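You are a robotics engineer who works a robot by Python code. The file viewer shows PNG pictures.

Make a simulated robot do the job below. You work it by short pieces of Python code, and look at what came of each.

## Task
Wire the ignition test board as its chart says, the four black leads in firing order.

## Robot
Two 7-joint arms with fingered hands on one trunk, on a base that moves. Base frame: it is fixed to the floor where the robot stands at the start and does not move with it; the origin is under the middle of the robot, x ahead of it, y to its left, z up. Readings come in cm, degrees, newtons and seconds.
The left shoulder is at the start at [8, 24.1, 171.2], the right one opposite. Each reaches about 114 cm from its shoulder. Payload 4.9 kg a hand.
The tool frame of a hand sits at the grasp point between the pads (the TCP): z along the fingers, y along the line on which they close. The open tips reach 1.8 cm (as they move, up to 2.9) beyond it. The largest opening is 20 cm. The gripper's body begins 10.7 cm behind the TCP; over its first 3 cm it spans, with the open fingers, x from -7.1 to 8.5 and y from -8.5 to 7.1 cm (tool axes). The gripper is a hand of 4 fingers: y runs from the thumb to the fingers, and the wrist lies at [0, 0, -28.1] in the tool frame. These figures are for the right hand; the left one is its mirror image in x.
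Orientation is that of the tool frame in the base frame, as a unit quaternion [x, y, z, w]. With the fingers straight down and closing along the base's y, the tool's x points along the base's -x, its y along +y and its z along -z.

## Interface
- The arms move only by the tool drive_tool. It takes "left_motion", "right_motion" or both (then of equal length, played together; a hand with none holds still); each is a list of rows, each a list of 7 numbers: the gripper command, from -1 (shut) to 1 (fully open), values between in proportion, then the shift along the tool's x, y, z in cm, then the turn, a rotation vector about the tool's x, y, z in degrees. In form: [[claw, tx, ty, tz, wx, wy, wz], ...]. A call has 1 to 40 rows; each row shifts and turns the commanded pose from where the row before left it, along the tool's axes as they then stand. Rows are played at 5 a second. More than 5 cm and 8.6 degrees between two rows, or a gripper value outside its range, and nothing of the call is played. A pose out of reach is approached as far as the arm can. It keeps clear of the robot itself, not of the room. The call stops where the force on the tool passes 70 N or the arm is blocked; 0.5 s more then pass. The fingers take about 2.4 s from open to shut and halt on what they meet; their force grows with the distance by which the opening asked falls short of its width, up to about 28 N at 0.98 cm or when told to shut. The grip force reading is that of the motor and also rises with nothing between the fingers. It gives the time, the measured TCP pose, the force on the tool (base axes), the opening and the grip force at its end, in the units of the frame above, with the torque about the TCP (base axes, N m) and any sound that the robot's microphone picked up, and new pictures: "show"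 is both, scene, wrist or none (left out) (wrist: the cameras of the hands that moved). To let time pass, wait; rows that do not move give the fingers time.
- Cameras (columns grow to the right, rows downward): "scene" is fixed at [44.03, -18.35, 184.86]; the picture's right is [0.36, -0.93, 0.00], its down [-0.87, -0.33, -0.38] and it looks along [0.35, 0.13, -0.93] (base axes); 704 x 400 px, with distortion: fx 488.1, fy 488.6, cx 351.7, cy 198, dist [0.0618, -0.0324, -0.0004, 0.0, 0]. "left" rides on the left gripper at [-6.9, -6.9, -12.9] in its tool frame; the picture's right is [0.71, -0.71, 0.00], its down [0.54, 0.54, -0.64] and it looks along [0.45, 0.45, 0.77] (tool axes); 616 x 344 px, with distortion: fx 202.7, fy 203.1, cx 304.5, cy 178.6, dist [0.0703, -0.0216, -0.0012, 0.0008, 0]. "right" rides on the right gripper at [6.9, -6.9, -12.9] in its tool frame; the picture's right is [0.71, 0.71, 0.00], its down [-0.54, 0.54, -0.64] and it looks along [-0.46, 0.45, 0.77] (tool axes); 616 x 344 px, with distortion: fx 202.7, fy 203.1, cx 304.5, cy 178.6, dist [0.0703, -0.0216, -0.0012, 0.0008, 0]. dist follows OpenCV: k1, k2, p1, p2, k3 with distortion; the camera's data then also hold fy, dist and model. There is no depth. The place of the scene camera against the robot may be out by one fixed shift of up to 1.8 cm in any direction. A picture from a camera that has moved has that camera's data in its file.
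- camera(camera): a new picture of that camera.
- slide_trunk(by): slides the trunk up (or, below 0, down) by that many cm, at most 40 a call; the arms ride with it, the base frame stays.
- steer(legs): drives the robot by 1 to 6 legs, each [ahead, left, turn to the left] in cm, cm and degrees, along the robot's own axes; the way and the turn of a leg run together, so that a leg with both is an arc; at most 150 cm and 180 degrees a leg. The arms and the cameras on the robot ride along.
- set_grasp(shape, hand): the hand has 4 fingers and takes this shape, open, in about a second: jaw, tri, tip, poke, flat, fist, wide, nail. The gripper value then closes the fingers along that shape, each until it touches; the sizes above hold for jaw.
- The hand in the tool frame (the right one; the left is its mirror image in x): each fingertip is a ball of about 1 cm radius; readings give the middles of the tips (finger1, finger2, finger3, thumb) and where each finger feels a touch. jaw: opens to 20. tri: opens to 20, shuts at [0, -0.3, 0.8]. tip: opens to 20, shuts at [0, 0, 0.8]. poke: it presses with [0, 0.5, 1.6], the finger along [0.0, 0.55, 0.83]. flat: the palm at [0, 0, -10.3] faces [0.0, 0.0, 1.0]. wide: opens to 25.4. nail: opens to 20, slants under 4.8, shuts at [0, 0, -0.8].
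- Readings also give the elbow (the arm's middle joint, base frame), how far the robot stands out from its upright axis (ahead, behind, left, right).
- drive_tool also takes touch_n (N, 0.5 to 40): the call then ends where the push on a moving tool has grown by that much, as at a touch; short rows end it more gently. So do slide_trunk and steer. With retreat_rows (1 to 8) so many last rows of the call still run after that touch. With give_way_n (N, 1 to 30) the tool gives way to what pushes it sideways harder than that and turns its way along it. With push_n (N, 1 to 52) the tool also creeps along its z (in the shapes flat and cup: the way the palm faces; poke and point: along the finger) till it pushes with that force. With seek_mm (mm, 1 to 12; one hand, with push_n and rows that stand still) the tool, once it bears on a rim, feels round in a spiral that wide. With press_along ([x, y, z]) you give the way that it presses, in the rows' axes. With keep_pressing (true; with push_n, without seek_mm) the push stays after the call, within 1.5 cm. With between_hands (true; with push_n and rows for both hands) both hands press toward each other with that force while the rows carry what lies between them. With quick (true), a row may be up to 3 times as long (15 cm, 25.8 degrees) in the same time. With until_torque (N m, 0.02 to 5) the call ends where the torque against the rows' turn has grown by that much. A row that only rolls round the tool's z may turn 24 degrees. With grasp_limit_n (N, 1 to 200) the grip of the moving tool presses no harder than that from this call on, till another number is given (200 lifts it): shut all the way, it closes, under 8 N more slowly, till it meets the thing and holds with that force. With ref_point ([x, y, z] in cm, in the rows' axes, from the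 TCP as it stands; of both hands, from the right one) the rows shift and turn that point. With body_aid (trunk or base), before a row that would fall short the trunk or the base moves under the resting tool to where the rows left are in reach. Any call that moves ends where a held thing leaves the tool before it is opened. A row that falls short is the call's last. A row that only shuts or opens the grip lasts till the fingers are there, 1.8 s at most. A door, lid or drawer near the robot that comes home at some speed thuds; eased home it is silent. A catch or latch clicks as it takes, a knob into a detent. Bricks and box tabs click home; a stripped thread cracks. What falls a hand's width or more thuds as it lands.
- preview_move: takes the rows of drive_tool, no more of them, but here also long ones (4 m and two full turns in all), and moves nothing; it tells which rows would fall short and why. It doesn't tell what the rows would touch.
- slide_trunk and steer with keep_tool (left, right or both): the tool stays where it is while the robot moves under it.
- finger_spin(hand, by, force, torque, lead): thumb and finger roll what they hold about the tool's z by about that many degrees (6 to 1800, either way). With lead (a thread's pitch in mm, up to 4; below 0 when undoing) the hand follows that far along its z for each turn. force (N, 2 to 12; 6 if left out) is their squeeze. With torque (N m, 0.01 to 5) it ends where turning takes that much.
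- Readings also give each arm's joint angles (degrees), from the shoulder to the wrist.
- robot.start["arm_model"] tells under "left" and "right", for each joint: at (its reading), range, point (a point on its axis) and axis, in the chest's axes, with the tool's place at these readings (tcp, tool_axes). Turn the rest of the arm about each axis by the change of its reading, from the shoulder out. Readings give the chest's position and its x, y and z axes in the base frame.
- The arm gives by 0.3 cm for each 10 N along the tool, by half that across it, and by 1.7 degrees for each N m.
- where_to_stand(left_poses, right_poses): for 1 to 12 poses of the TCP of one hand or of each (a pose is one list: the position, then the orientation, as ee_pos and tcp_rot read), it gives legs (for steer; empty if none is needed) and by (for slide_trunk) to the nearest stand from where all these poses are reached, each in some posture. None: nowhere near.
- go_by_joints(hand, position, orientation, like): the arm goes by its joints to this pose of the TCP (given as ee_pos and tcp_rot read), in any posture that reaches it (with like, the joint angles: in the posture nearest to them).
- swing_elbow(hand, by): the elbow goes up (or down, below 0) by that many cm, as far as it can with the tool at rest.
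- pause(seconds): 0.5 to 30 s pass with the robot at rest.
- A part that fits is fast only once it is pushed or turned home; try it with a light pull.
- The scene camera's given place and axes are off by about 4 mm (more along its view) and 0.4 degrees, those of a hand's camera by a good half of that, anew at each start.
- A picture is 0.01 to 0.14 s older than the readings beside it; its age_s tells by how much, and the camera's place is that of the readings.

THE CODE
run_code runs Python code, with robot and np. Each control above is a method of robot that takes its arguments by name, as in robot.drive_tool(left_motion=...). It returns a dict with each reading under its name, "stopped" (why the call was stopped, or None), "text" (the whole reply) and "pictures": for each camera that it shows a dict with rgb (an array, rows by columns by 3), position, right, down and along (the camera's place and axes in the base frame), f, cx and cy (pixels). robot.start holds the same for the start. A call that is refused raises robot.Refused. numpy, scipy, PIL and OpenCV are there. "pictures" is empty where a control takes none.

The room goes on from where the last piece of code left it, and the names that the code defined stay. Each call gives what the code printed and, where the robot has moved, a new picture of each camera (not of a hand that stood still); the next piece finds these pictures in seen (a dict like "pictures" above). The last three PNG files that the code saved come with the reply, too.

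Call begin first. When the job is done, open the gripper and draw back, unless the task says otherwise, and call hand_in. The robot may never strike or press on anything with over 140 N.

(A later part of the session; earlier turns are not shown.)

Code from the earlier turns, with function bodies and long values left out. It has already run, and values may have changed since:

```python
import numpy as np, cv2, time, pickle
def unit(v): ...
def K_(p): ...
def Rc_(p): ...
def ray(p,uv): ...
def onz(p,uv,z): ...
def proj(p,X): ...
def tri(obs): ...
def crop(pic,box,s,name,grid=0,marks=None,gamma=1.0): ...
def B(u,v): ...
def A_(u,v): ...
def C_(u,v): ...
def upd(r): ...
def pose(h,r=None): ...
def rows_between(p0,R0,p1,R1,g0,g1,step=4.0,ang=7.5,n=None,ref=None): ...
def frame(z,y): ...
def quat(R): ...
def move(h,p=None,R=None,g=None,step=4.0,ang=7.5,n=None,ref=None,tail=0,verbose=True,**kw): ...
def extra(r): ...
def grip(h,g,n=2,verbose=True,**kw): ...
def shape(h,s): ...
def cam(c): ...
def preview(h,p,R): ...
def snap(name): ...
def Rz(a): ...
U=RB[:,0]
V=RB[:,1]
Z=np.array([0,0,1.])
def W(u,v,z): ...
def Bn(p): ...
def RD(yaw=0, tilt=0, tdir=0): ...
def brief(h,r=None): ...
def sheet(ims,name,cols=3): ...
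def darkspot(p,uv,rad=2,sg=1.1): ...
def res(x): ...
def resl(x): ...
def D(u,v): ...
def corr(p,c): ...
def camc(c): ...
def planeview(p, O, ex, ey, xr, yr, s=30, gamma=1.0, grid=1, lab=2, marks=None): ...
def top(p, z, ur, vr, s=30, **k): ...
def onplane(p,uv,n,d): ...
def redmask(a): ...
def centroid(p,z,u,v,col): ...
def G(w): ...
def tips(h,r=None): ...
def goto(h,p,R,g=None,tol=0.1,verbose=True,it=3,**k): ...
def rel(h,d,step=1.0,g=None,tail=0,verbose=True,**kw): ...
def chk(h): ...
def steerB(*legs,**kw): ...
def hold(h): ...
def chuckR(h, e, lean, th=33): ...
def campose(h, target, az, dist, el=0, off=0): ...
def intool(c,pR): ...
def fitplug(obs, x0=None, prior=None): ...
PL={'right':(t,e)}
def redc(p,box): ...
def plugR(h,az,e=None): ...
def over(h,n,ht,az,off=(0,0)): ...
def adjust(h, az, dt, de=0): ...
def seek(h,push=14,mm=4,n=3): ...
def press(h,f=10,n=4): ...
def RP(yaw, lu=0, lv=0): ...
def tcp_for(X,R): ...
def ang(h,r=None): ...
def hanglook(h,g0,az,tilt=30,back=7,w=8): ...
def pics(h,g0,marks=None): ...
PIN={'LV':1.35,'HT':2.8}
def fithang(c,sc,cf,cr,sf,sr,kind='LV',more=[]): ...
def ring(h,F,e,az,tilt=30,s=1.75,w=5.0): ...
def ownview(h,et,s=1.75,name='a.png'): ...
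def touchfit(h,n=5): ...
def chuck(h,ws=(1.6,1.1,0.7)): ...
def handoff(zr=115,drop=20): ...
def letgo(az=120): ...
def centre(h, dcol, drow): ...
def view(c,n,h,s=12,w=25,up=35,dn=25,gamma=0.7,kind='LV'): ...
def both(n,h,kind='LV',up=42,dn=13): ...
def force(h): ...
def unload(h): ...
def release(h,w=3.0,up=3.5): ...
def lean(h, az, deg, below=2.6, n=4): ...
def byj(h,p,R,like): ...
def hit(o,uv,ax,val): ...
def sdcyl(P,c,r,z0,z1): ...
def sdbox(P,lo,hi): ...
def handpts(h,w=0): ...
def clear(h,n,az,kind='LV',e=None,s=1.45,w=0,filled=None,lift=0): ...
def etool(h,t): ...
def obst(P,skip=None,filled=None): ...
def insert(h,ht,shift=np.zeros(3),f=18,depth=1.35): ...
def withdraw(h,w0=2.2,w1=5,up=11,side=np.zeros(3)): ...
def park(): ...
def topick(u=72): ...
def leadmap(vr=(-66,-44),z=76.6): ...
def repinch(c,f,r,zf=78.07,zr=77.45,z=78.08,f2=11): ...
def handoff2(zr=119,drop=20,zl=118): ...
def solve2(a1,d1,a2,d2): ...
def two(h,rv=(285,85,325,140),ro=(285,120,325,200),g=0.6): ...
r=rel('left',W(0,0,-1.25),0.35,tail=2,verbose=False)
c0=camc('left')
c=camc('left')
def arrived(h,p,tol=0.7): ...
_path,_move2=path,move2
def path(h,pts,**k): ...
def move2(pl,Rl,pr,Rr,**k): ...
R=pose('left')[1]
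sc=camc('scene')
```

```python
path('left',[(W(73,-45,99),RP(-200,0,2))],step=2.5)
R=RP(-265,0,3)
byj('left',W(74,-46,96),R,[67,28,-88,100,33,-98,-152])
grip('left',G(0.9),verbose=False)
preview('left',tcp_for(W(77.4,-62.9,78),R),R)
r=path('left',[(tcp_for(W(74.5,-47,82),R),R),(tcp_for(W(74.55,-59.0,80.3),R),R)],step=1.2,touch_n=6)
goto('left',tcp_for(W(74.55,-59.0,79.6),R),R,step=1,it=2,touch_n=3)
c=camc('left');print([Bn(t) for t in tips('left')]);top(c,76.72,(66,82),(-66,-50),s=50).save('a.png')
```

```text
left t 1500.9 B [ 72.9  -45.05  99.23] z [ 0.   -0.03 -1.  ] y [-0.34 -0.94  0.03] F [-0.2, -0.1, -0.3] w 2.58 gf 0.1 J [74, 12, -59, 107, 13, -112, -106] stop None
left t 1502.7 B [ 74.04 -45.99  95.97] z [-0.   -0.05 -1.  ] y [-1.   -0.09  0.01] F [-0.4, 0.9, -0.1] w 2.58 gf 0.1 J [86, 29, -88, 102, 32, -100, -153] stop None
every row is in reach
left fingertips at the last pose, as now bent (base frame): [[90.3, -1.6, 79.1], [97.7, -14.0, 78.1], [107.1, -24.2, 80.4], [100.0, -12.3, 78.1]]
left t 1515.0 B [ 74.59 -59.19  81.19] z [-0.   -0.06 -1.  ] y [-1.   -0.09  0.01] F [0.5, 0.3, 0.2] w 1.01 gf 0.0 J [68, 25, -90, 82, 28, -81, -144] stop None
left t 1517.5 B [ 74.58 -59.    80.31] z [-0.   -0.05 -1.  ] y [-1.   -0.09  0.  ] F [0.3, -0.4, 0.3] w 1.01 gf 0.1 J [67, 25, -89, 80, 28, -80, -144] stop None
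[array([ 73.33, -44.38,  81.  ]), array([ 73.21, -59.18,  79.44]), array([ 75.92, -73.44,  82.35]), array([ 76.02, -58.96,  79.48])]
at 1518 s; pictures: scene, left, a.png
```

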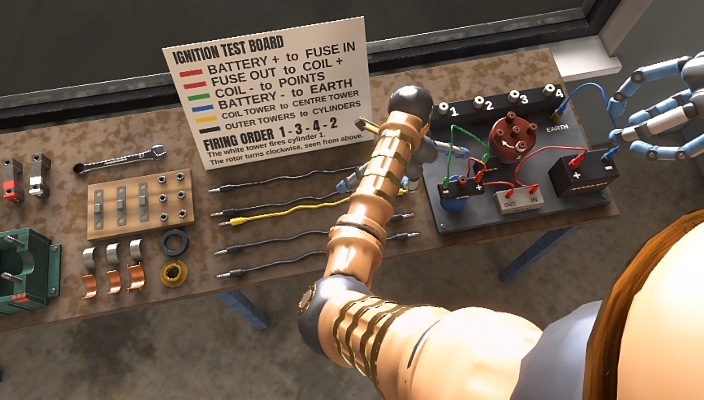

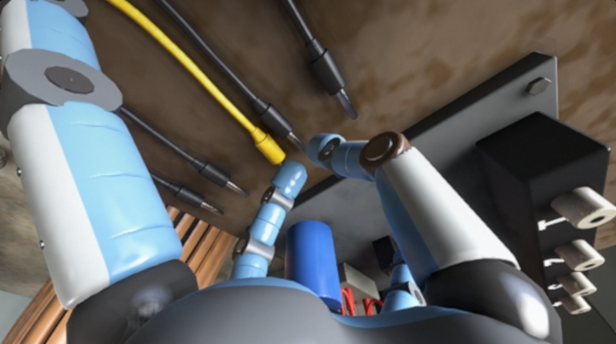

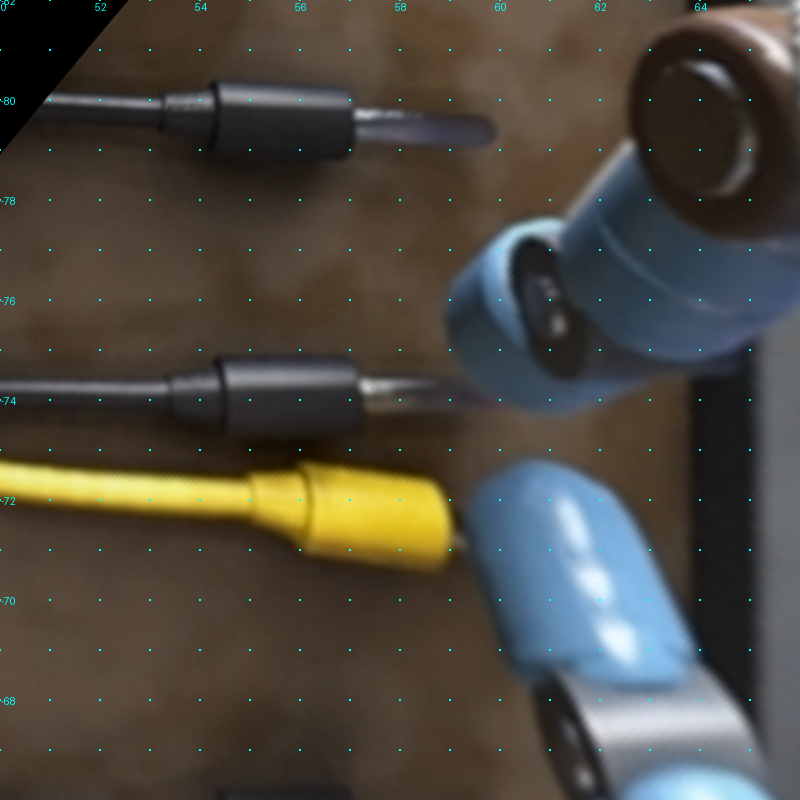

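```python
rel('left',W(-0.35,-0.4,0),1,tail=3,verbose=False)
r=rel('left',-2.3*Z,0.15,touch_n=2.5);extra(r)
r=rel('left',W(2.4,0.5,0.08),0.25,tail=2,touch_n=4);extra(r)
r=rel('left',W(0,0,2.5),0.8,tail=1,verbose=False)
R=RP(-268,0,3);grip('left',G(1.9),verbose=False)
goto('left',tcp_for(W(71.9,-57.3,80),R),R,step=1,it=2,touch_n=4)
c=camc('left');print([Bn(t) for t in tips('left')]);top(c,76.75,(66,82),(-66,-50),s=50).save('a.png')
```

```text
left t 1522.1 B [ 74.25 -59.38  78.11] z [-0.   -0.05 -1.  ] y [-1.   -0.09  0.01] F [0.1, 0.0, 0.8] w 1.01 gf 0.1 J [65, 25, -89, 77, 28, -77, -144] stop None
    [[-14.62, -0.02, -1.41], [0.02, 1.38, 0.88], [14.58, -0.06, -1.32], [0.05, -1.44, 0.83]] None
left t 1524.7 B [ 76.7  -58.78  78.25] z [-0.   -0.05 -1.  ] y [-1.   -0.09  0.01] F [0.5, -0.6, 0.3] w 1.01 gf 0.0 J [60, 27, -85, 73, 30, -76, -144] stop None
    [[-14.62, -0.02, -1.41], [0.02, 1.38, 0.88], [14.58, -0.06, -1.32], [0.05, -1.44, 0.83]] None
left t 1530.1 B [ 71.95 -57.3   80.79] z [-0.   -0.05 -1.  ] y [-1.   -0.04  0.  ] F [-0.3, 0.1, 0.7] w 1.96 gf 0.0 J [78, 23, -97, 86, 26, -82, -148] stop None
[array([ 71.43, -42.64,  81.44]), array([ 70.06, -57.41,  79.93]), array([ 72.56, -71.78,  82.87]), array([ 73.82, -57.27,  79.99])]
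at 1530 s; pictures: scene, left, a.png
```

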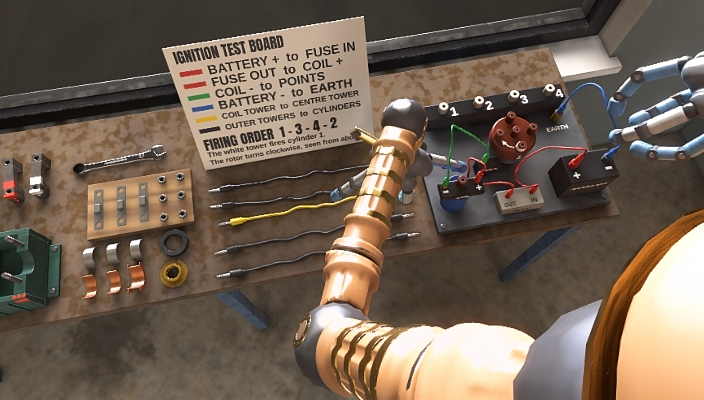

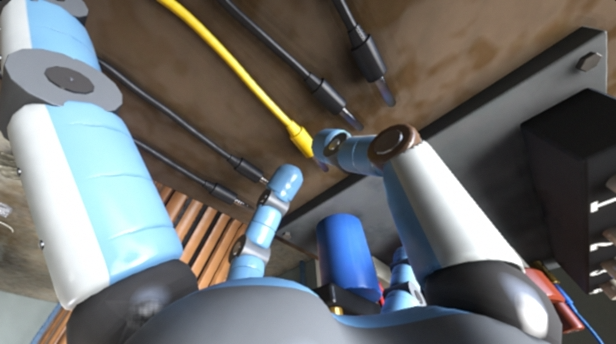

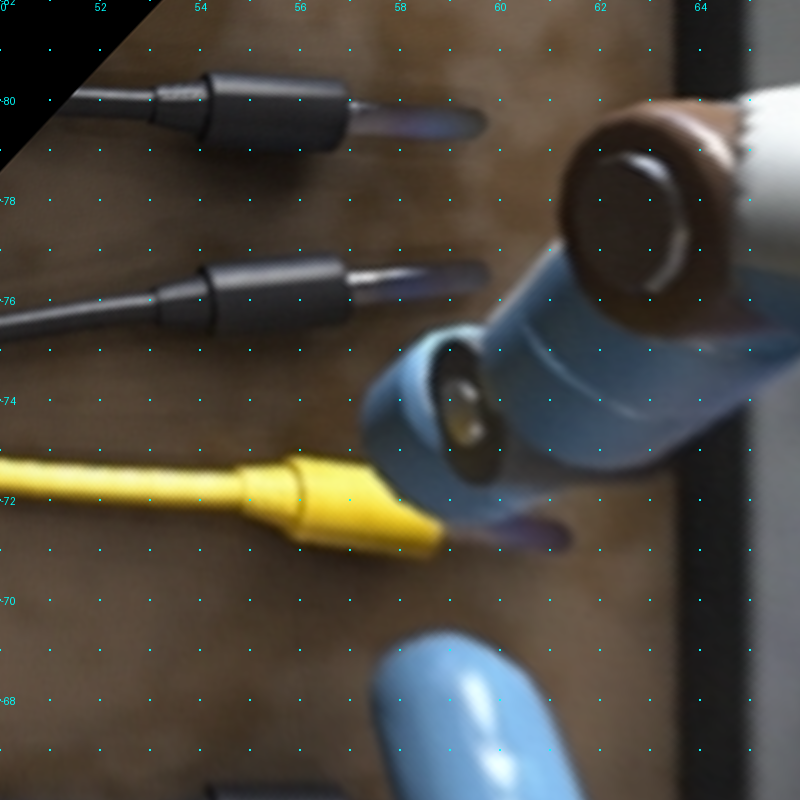

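```python
r=rel('left',-3.2*Z,0.15,touch_n=3);extra(r)
r=grip('left',-1,n=4,grasp_limit_n=6);ang('left')
r=rel('left',2.9*Z,0.6,tail=0,verbose=False);ang('left')
R=RP(-261,0,3)
r=path('left',[(tcp_for(W(75.5,-58.5,80.1),R),R),(tcp_for(W(76.2,-63.0,80.1),R),R)],step=1.0,touch_n=5)
ang('left')
r=rel('left',W(0,0,-1.2),0.35,tail=2);ang('left')
c=camc('left');crop(c,(260,110,370,210),8,'a.png',gamma=0.7,grid=10)
```

```text
left t 1534.8 B [ 71.98 -57.2   77.78] z [-0.   -0.05 -1.  ] y [-1.   -0.04  0.  ] F [-0.7, -0.3, -0.4] w 1.97 gf 0.0 J [76, 23, -96, 81, 26, -78, -149] stop stopped in row 21 (left hand): the force on the tool changed by as much as was asked; the commanded pose now lies on the row's line, as far along as the tool got
    [[-14.62, -0.02, -1.41], [-0.01, 1.89, 0.87], [14.58, -0.06, -1.32], [0.0, -1.87, 0.79]] [None, None, None, [-0.57, -1.95, 1.86]]
   >> stopped in row 21 (left hand): the force on the tool changed by as much as was asked; the commanded pose now lies on the row's line, as far along as the tool got
left w 1.23 gf 5.6 [[-12.58, 0.0, 0.02], [-0.03, 1.48, 0.8], [12.69, -0.04, 0.06], [-0.06, -1.37, 0.83]] [('left_touch', [None, [0.12, 0.9, 1.02], [12.64, -0.01, 0.93], [-0.1, -0.62, 0.96]])] [0.3, 0.1, 1.3] None
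   t 1536.3 w 1.23 gf 5.6 tips [-0.03  1.48  0.8  -0.06 -1.37  0.83] contact [ 0.12  0.9   1.02 -0.1  -0.62  0.96] angle 14.7 None
   t 1537.7 w 1.23 gf 5.9 tips [-0.03  1.48  0.8  -0.06 -1.37  0.83] contact [ 0.07  0.78  1.03 -0.04 -0.52  0.91] angle 11.3 None
left t 1541.6 B [ 76.25 -63.04  80.87] z [ 0.   -0.05 -1.  ] y [-0.99 -0.15  0.  ] F [1.2, 0.3, -0.9] w 1.23 gf 6.0 J [58, 26, -84, 78, 28, -79, -137] stop None
   t 1541.6 w 1.23 gf 6.0 tips [-0.06  1.44  0.73 -0.06 -1.37  0.83] contact [ 0.18  0.74  0.97 -0.1  -0.58  0.87] angle 10.6 None
left t 1542.8 B [ 76.26 -62.93  79.67] z [ 0.   -0.06 -1.  ] y [-0.99 -0.15  0.01] F [0.4, 0.7, -0.7] w 1.23 gf 5.9 J [57, 26, -84, 76, 28, -78, -137] stop None
    [[-11.54, 0.09, 0.61], [-0.06, 1.44, 0.73], [11.55, 0.0, 0.62], [0.05, -1.4, 0.66]] [None, [0.14, 0.77, 0.93], None, [-0.09, -0.63, 0.91]]
   t 1542.8 w 1.23 gf 5.9 tips [-0.06  1.44  0.73  0.05 -1.4   0.66] contact [ 0.14  0.77  0.93 -0.09 -0.63  0.91] angle 17.4 None
at 1543 s; pictures: scene, left, a.png
```

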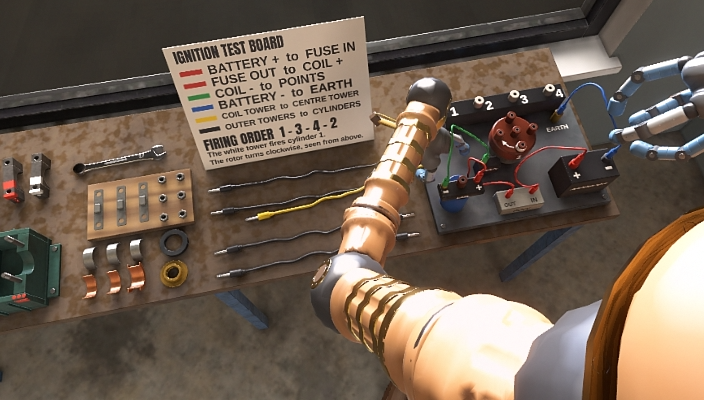

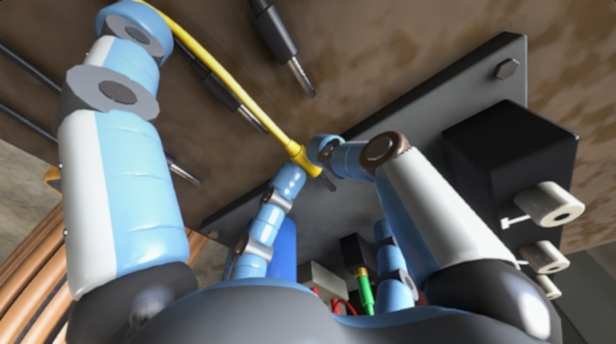

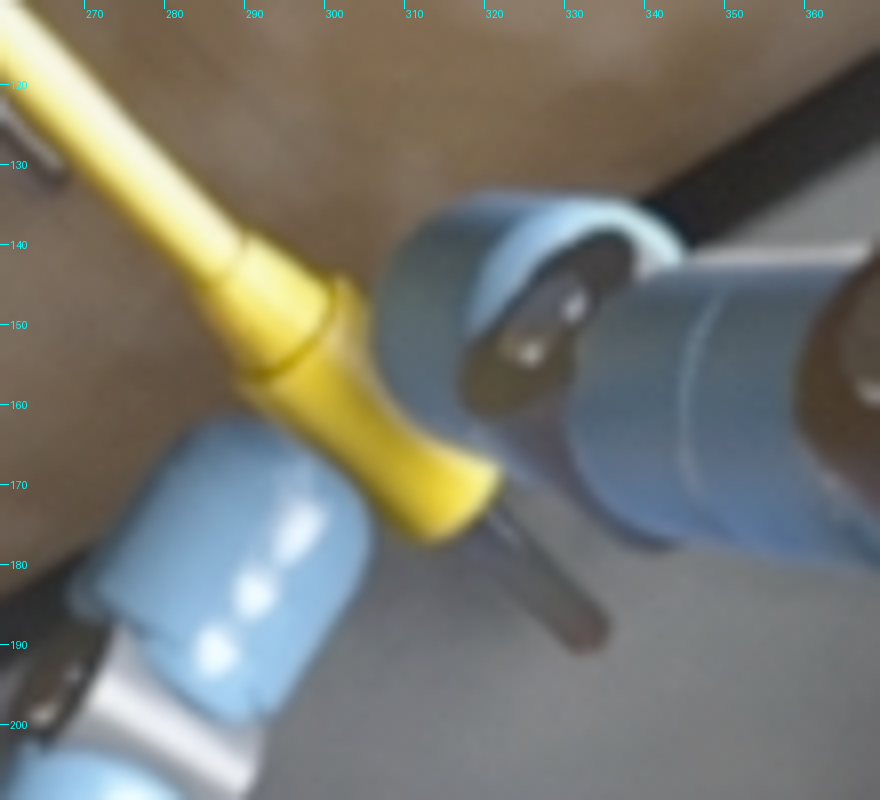

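```python
r=rel('left',W(0,0,-0.25),0.35,tail=2,verbose=False);ang('left')
grip('left',G(2.6),n=3)
c=camc('left');crop(c,(260,110,370,210),8,'a.png',gamma=0.7,grid=10)
```

```text
t 1543.5 w 1.24 gf 5.8 tips [-0.06  1.44  0.73  0.05 -1.4   0.66] contact [ 0.13  0.81  0.97 -0.03 -0.52  0.98] angle 20.3 None
left w 2.68 gf 0.2 [[-14.62, -0.03, -1.3], [0.0, 2.2, 0.78], [14.51, 0.04, -1.29], [-0.01, -2.24, 0.81]] [] [-0.2, -0.1, -0.1] None
at 1545 s; pictures: scene, left, a.png
```

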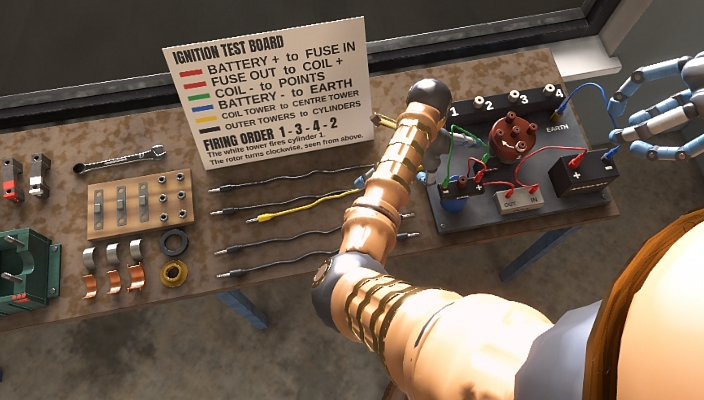

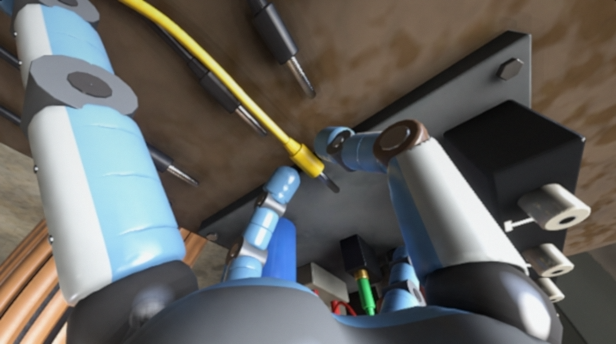

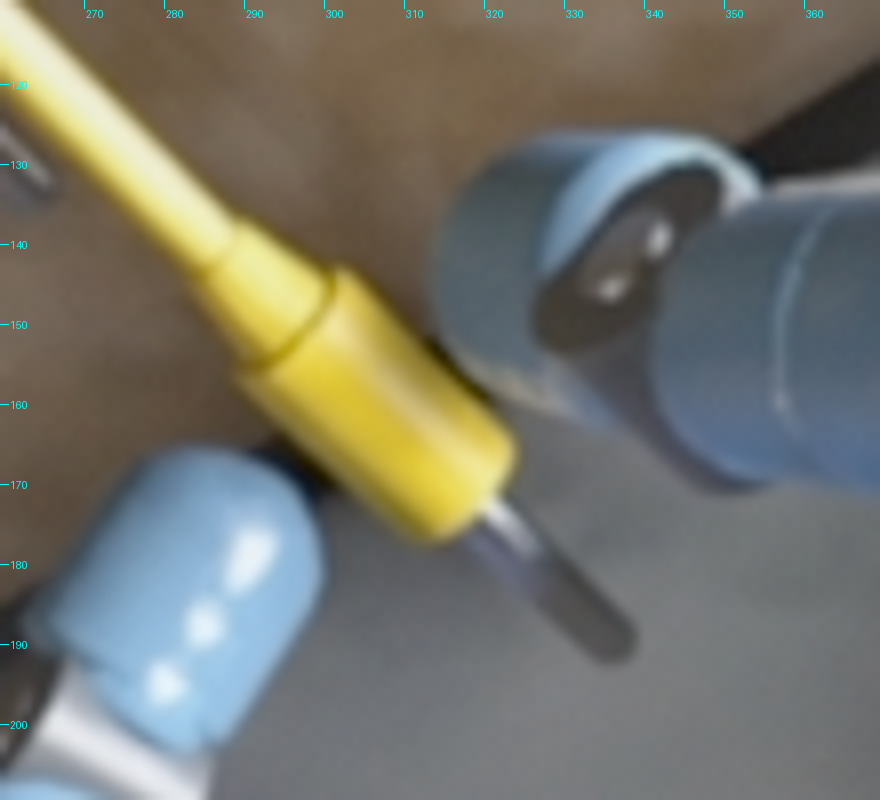

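```python
r=rel('left',W(0.05,0.15,-0.4),0.2,tail=3);extra(r)
grip('left',-1,n=4,grasp_limit_n=6,verbose=False);ang('left')
grip('left',-1,n=3,grasp_limit_n=13,verbose=False);ang('left')
for p,R in((W(76,-50,84),RP(-261,0,4)),(W(76,-42,100),RP(-235,-12,15)),(W(73,-41,120),RP(-205,-30,14)),(W(70,-46,132),RP(-200,-36,14))):preview('left',p,R)
```

```text
left t 1546.5 B [ 76.26 -62.91  79.02] z [ 0.   -0.06 -1.  ] y [-0.99 -0.15  0.01] F [-0.2, 0.6, -0.3] w 2.68 gf 0.0 J [56, 26, -83, 75, 28, -77, -138] stop None
    [[-14.62, -0.03, -1.3], [0.0, 2.2, 0.78], [14.58, 0.06, -1.27], [-0.01, -2.24, 0.81]] None
   t 1548.6 w 1.38 gf 5.8 tips [ 0.04  1.48  0.67  0.02 -1.44  0.68] contact [-0.01  0.71  0.6  -0.01 -0.71  0.64] angle -4.2 None
   t 1549.8 w 1.29 gf 13.3 tips [ 0.04  1.48  0.67 -0.04 -1.38  0.71] contact [ 0.    0.76  0.56 -0.02 -0.65  0.59] angle -9.0 None
every row is in reach
left fingertips at the last pose, as now bent (base frame): [[82.7, 6.9, 83.0], [89.8, -3.7, 83.4], [98.5, -11.5, 84.2], [92.0, -1.8, 83.3]]
every row is in reach
left fingertips at the last pose, as now bent (base frame): [[76.1, 8.8, 95.7], [86.4, 2.7, 99.4], [97.0, -0.3, 103.3], [87.5, 5.4, 99.4]]
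every row is in reach
left fingertips at the last pose, as now bent (base frame): [[73.6, 2.3, 113.1], [84.3, 2.0, 119.5], [93.7, 4.6, 125.9], [84.0, 4.9, 119.5]]
left hand would fall short: row 5 (row 5: joint 4 at its end (1 is at the shoulder); short by 1.3 cm and 2.0 degrees; the last pose is in reach with the trunk moved by 5.0 cm; with body_aid the robot looks for a place from which the rows are in reach)
left fingertips at the last pose, as now bent (base frame): [[74.5, -4.4, 124.1], [84.5, -3.8, 131.5], [93.1, -0.5, 138.8], [84.0, -1.0, 131.5]]
at 1550 s; pictures: scene, left
```

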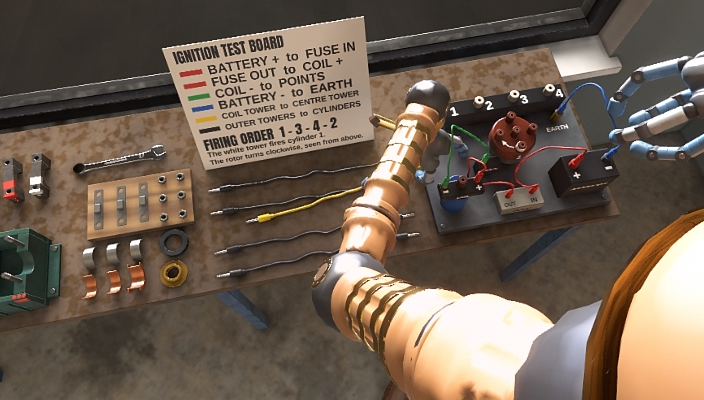

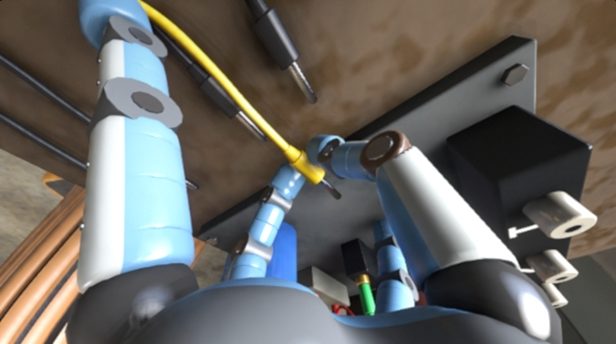

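```python
preview('left',W(72,-46,131),RP(-230,-22,28))
r=rel('left',W(0,0.5,2),0.5,verbose=False);ang('left')
r=path('left',[(W(76,-53,84),RP(-261,0,4)),(W(75.5,-46,91),RP(-255,-3,8))],step=1.0,touch_n=6);ang('left')
r=path('left',[(W(75,-39,105),RP(-238,-14,20))],step=1.5);ang('left')
r=path('left',[(W(74,-37,118),RP(-230,-20,26))],step=1.2);ang('left')
```

```text
every row is in reach
left fingertips at the last pose, as now bent (base frame): [[76.1, 1.7, 123.6], [85.4, -2.9, 130.5], [94.8, -4.4, 137.3], [86.4, -0.2, 130.5]]
   t 1551.2 w 1.29 gf 13.2 tips [ 0.04  1.48  0.67 -0.04 -1.38  0.71] contact [ 0.01  0.77  0.59  0.07 -0.7   0.61] angle -7.4 None
left t 1559.6 B [ 75.54 -46.07  91.  ] z [ 0.05 -0.13 -0.99] y [-0.97 -0.26 -0.01] F [0.4, -0.6, -1.0] w 1.29 gf 12.5 J [87, 26, -88, 95, 33, -90, -149] stop None
   t 1559.6 w 1.29 gf 12.5 tips [ 0.04  1.48  0.67 -0.04 -1.38  0.71] contact [-0.01  0.87  0.6   0.02 -0.68  0.57] angle -9.1 None
left t 1562.3 B [ 75.03 -39.01 104.96] z [ 0.24 -0.34 -0.91] y [-0.85 -0.53 -0.02] F [0.1, -0.6, 0.3] w 1.3 gf 12.7 J [102, 24, -78, 109, 47, -98, -143] stop None
   t 1562.3 w 1.3 gf 12.7 tips [ 0.04  1.48  0.67 -0.04 -1.38  0.71] contact [ 0.    0.81  0.54  0.02 -0.74  0.5 ] angle -14.5 None
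left t 1565.2 B [ 73.97 -36.75 118.06] z [ 0.33 -0.43 -0.84] y [-0.77 -0.64  0.02] F [-0.3, -0.3, 0.0] w 1.3 gf 12.9 J [99, 28, -65, 118, 60, -104, -130] stop None
   t 1565.2 w 1.3 gf 12.9 tips [ 0.04  1.48  0.67 -0.04 -1.38  0.71] contact [-0.04  0.84  0.67  0.   -0.63  0.56] angle -6.2 None
at 1565 s; pictures: scene, left
```

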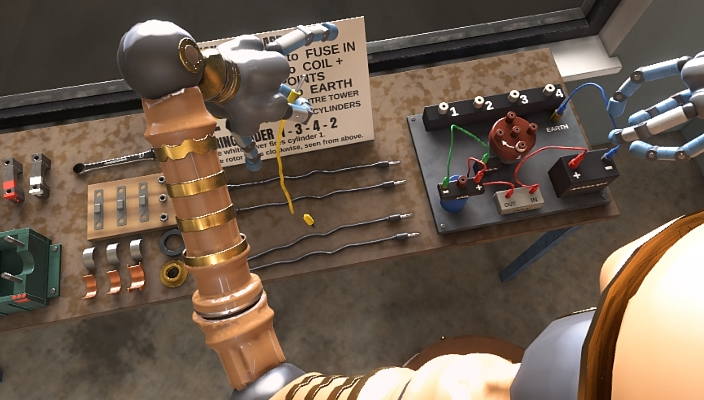

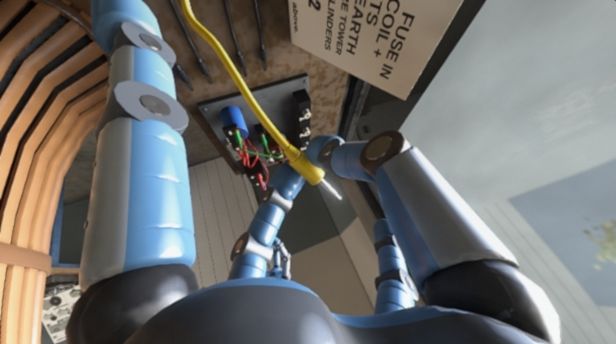

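```python
r=path('left',[(W(76,-48.5,131.5),RP(-230,-26,31))],step=1.0);ang('left')
upd(robot.pause(seconds=8));ang('left')
g0=W(71.5,-44.5,95);R=chuckR('right',Z,-V,30)
r=move('right',W(68,-66,108),R,g=G(8),step=3,verbose=False);ang('left')
hanglook('right',g0,-90,back=9);upd(robot.pause(seconds=7));ang('left');rc,sc=pics('right',g0)
```

```text
left t 1572.5 B [ 76.05 -48.7  131.52] z [ 0.41 -0.5  -0.76] y [-0.77 -0.64  0.01] F [0.3, -0.4, 0.0] w 1.24 gf 12.8 J [84, 35, -57, 130, 67, -102, -107] stop None
   t 1572.5 w 1.24 gf 12.8 tips [ 0.04  1.48  0.67 -0.04 -1.38  0.71] contact [-0.06  0.83  0.67 -0.06 -0.72  0.52] angle -8.3 None
   t 1580.6 w 1.25 gf 13.3 tips [ 0.04  1.48  0.67 -0.04 -1.38  0.71] contact [ 0.01  0.83  0.56  0.09 -0.65  0.5 ] angle -13.1 None
   t 1582.9 w 1.29 gf 12.9 tips [-0.03  1.39  0.75 -0.04 -1.38  0.71] contact [-0.05  0.63  0.63 -0.05 -0.82  0.51] angle -13.6 None
right t 1586.7 B [ 71.52 -53.99  96.64] z [ 0.01  0.5  -0.86] y [-0.71  0.61  0.35] F [0.3, 0.3, 0.1] w 8.03 gf 0.1 J [-6, 36, -60, 71, 51, -68, -89] stop None
   t 1593.7 w 1.39 gf 12.6 tips [ 0.04  1.34  0.72 -0.04 -1.38  0.71] contact [-0.01  0.7   0.43 -0.06 -0.68  0.46] angle -21.9 None
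at 1594 s; pictures: scene, right, left, a.png
```

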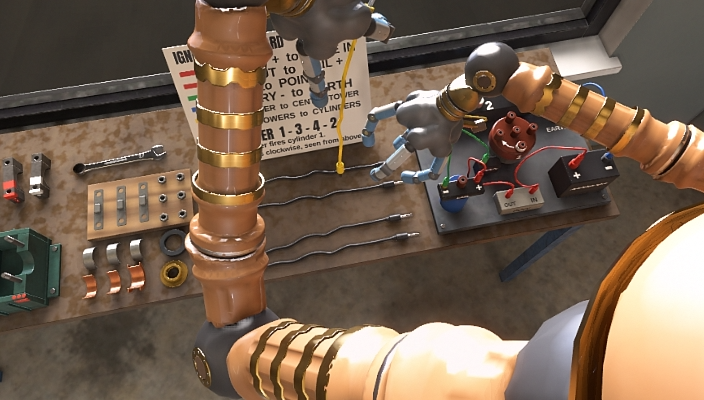

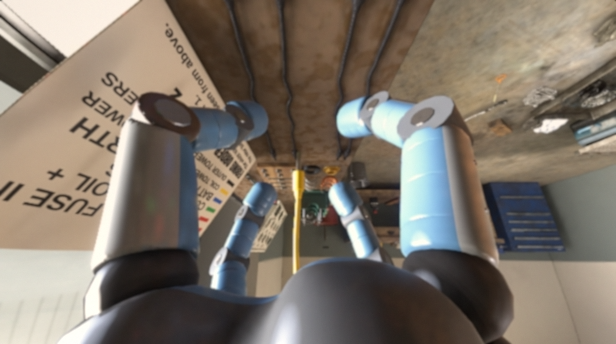

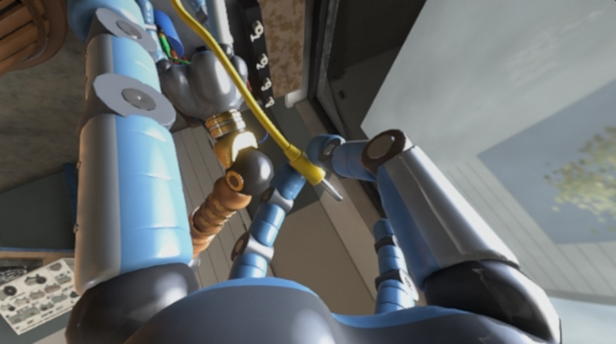

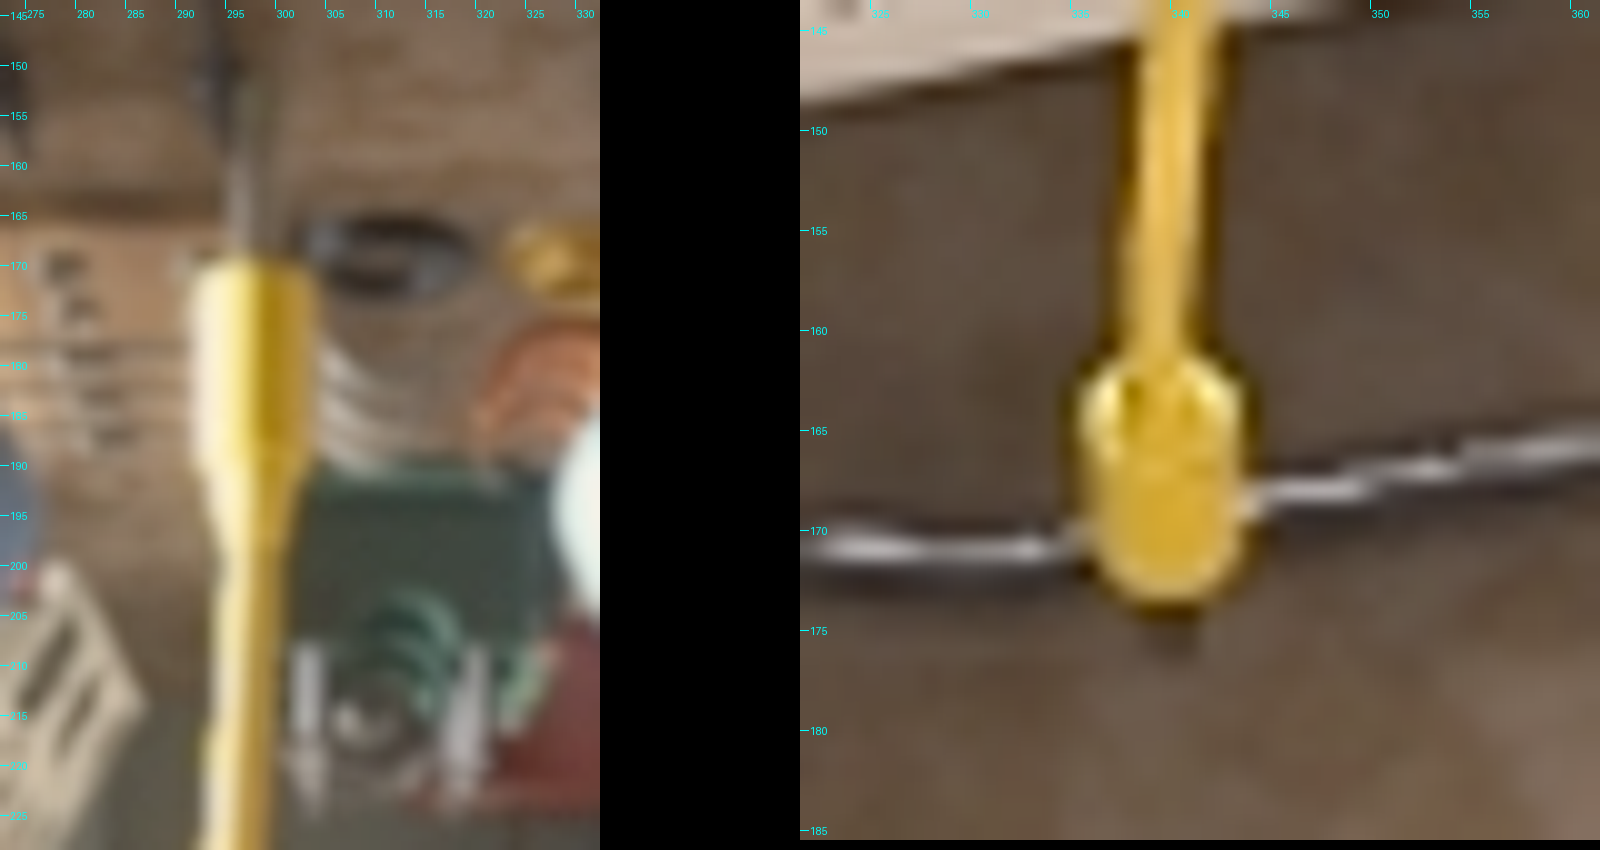

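```python
grip('left',-1,n=1,grasp_limit_n=9,verbose=False);ang('left')
F,e=fithang(rc,sc,(297.7,170.5),(297.5,189.8),(339.9,170.2),(339.4,164.3),kind='HT')
def ringH(h,F,e,az,tilt=30,s=1.6,w=5.0):
    R=chuckR(h,Z,Rz(az)@U,tilt);print('rel',R.T@e,np.degrees(np.arccos(-e@R[:,2])).round(1))
    P=F+s*e-0.8*R[:,2]
    move(h,P+2.5*(Rz(az)@U),R,g=G(w),step=1.5,verbose=False)
    goto(h,P,R,step=0.8,it=2);arrived(h,P)
    r=grip(h,G(3.0),n=3,verbose=False,grasp_limit_n=200)
    return ownview(h,R.T@e,s)
im=ringH('right',F,e,-90,s=1.55);ang('left')
```

```text
t 1594.4 w 1.26 gf 9.5 tips [-0.1   1.4   0.63 -0.04 -1.38  0.71] contact [-0.09  0.64  0.62 -0.09 -0.69  0.58] angle -5.5 None
front [ 72.3  -44.17  93.03] e [-0.  0.  1.] [-0.48 -0.21 -0.48  0.66 -0.01  0.83  0.4   0.76]
rel [-0.35  0.36 -0.87] 30.1
right t 1598.9 B [ 72.25 -44.55  95.41] z [-0.    0.5  -0.87] y [-0.71  0.61  0.35] F [0.3, -0.2, 0.2] w 4.88 gf 0.0 J [-22, 43, -56, 55, 55, -60, -87] stop None
want front/rear rows [144.94 174.21] px/cm 10.9
   t 1600.3 w 1.2 gf 9.3 tips [ 0.03  1.38  0.72 -0.04 -1.38  0.71] contact [ 0.03  0.71  0.66  0.02 -0.67  0.65] angle -5.0 None
at 1600 s; pictures: scene, right, a.png
```

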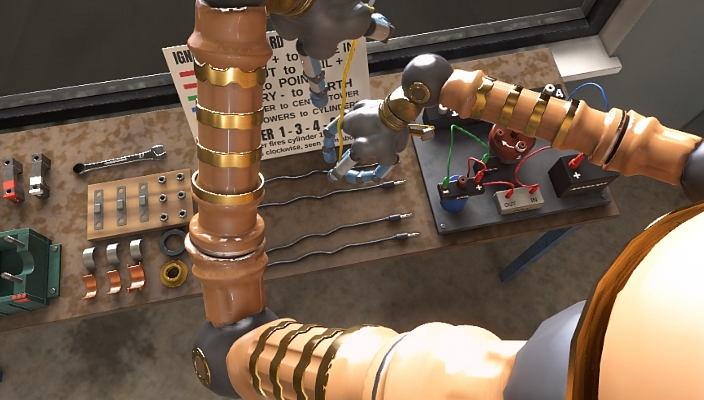

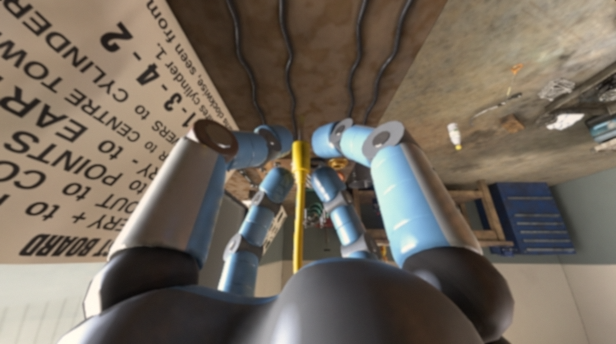

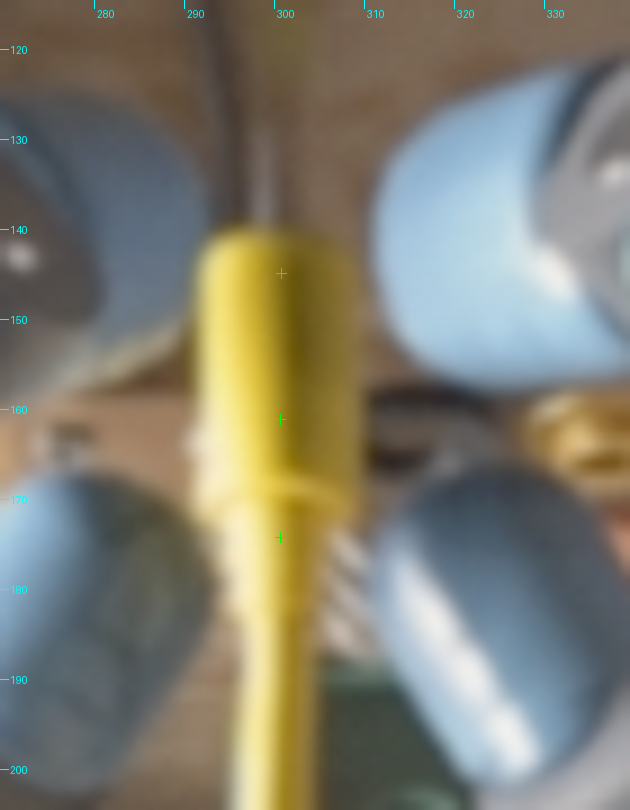

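```python
centre('right',-1.2,-3.8)
upd(robot.pause(seconds=1));R=pose('right')[1];im0=ownview('right',R.T@e,1.6,name=None)
c_,e_=chuck('right',ws=(2.0,1.5,1.0));ang('left')
im1=ownview('right',e_,1.6,name=None);sheet([im0,im1],'a.png',2)
```

```text
want front/rear rows [145.17 174.24] px/cm 10.9
right touching [ True  True  True  True] gf 23.6 tips [ 1.51  0.03  0.58  0.08  1.4   0.5  -1.36 -0.06  0.6  -0.04 -1.45  0.58] 
   centre [ 0.04 -0.04  0.58] e [-0.34  0.22 -0.91] tilt 24.1
   t 1608.1 w 1.24 gf 9.5 tips [-0.01  1.39  0.71 -0.02 -1.44  0.72] contact [ 0.04  0.7   0.63 -0.03 -0.8   0.5 ] angle -12.7 None
want front/rear rows [146.31 173.58] px/cm 10.3
at 1608 s; pictures: scene, right, a.png
```

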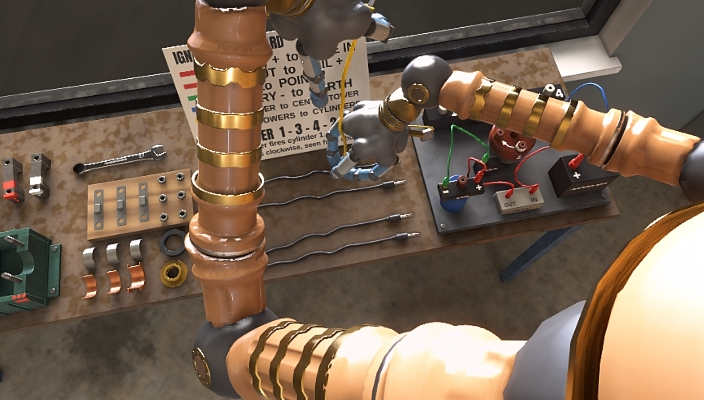

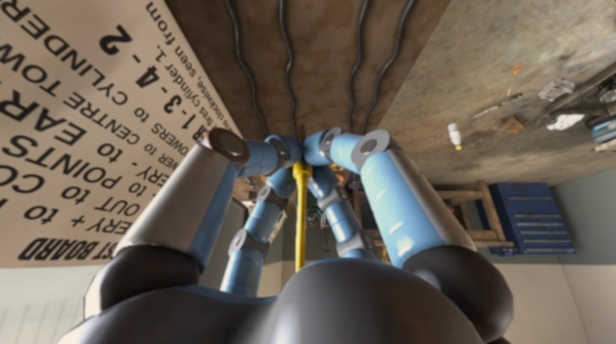

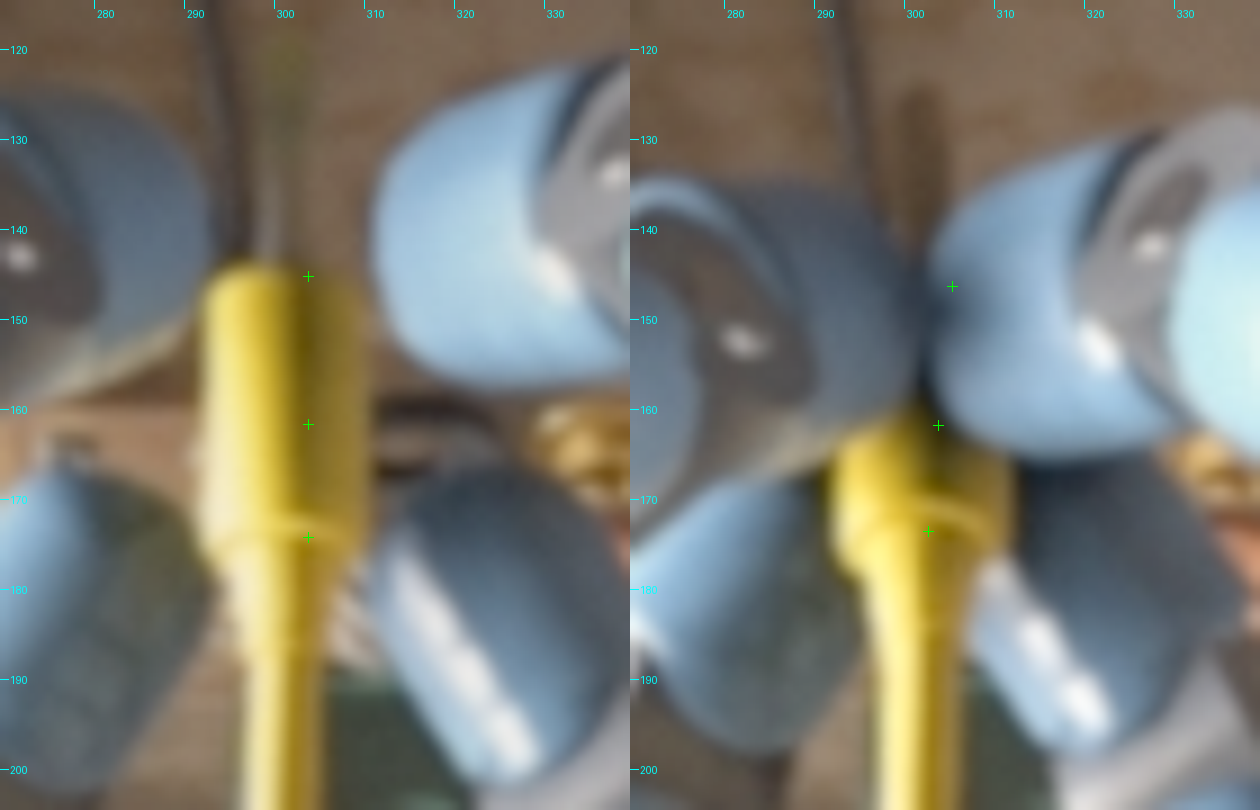

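```python
PL['right']=(c_-(PIN['HT']+1.45)*e_,e_)
def handoffH():
    r=move2(W(72,-37,125),RP(-200,-18,22),W(71,-48,101),None,verbose=False);ang('left')
    r=move2(W(70,-29,114),RP(-170,-10,22),W(70,-49,120),RD(45,15,-90),verbose=False)
    r=move2(W(70,-35,101),RP(-140,-8,22),W(70,-49,125),RD(45,8,-90));ang('left');chk('right')
handoffH()
```

```text
t 1610.7 w 1.24 gf 8.7 tips [-0.01  1.39  0.71 -0.02 -1.44  0.72] contact [ 0.01  0.75  0.66 -0.05 -0.8   0.5 ] angle -11.9 None
left t 1615.3 B [ 69.89 -35.05 100.95] z [ 0.14 -0.37 -0.92] y [ 0.62 -0.69  0.37] F [0.3, 0.1, 0.0] w 1.24 gf 8.8 J [96, 12, -57, 106, 36, -110, -62] stop None
right t 1615.3 B [ 70.02 -49.15 125.11] z [ 0.    0.14 -0.99] y [-0.71  0.7   0.1 ] F [0.0, 0.1, 0.1] w 1.78 gf 22.2 J [-20, 62, -57, 78, 56, -104, -62] stop None
   t 1615.3 w 1.24 gf 8.8 tips [-0.01  1.39  0.71 -0.02 -1.44  0.72] contact [-0.05  0.67  0.58  0.04 -0.65  0.49] angle -13.4 None
    right [[1.51, 0.03, 0.58], [0.08, 1.4, 0.5], [-1.45, -0.01, 0.62], [-0.04, -1.45, 0.58]] [[0.8, -0.13, 0.74], [-0.04, 0.79, 0.4], [-0.8, -0.08, 0.46], [0.05, -0.81, 0.6]]
at 1615 s; pictures: scene, right, left
```

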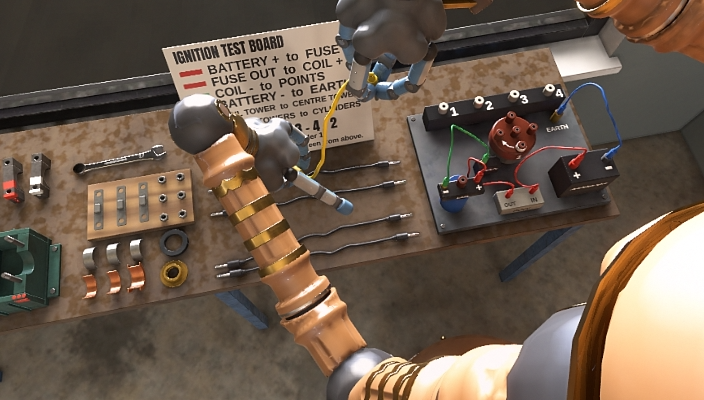

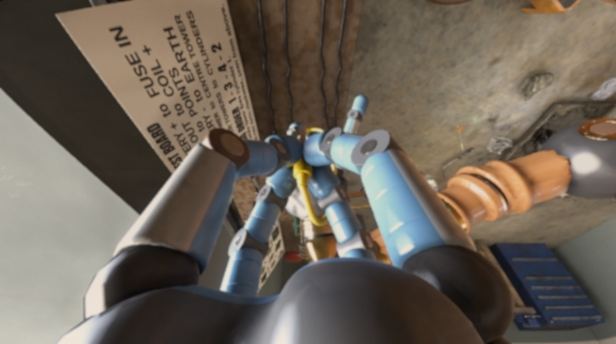

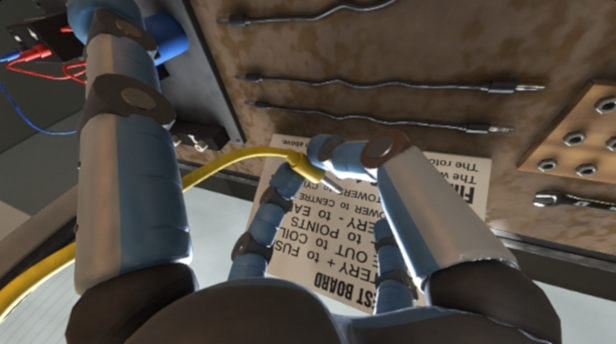

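```python
letgo()
g0=W(70,-43,95.5)
upd(robot.pause(seconds=6))
hanglook('left',g0,120,back=9);upd(robot.pause(seconds=10));chk('right');rc,sc=pics('left',g0)
```

```text
left t 1631.6 B [ 66.95 -24.9  101.96] z [ 0.23 -0.41 -0.88] y [-0.3  -0.89  0.34] F [-0.2, -0.2, 0.2] w 8.1 gf 0.0 J [94, 13, -41, 101, 40, -112, -131] stop None
    right [[1.51, 0.03, 0.58], [0.08, 1.4, 0.5], [-1.45, -0.01, 0.62], [0.01, -1.4, 0.63]] [[0.77, -0.02, 0.66], [0.01, 0.77, 0.31], [-0.85, -0.02, 0.53], [0.12, -0.85, 0.66]]
left t 1639.3 B [ 65.31 -34.87  97.21] z [ 0.25 -0.43 -0.87] y [-0.31 -0.88  0.35] F [-0.7, -0.4, 0.5] w 8.1 gf 0.1 J [91, -1, -37, 108, 30, -110, -136] stop None
    right [[1.51, 0.03, 0.58], [0.08, 1.4, 0.5], [-1.45, -0.01, 0.62], [0.01, -1.4, 0.63]] [[0.88, 0.0, 0.7], [0.0, 0.75, 0.32], [-0.84, -0.01, 0.41], [0.13, -0.83, 0.71]]
at 1650 s; pictures: scene, left, a.png
```

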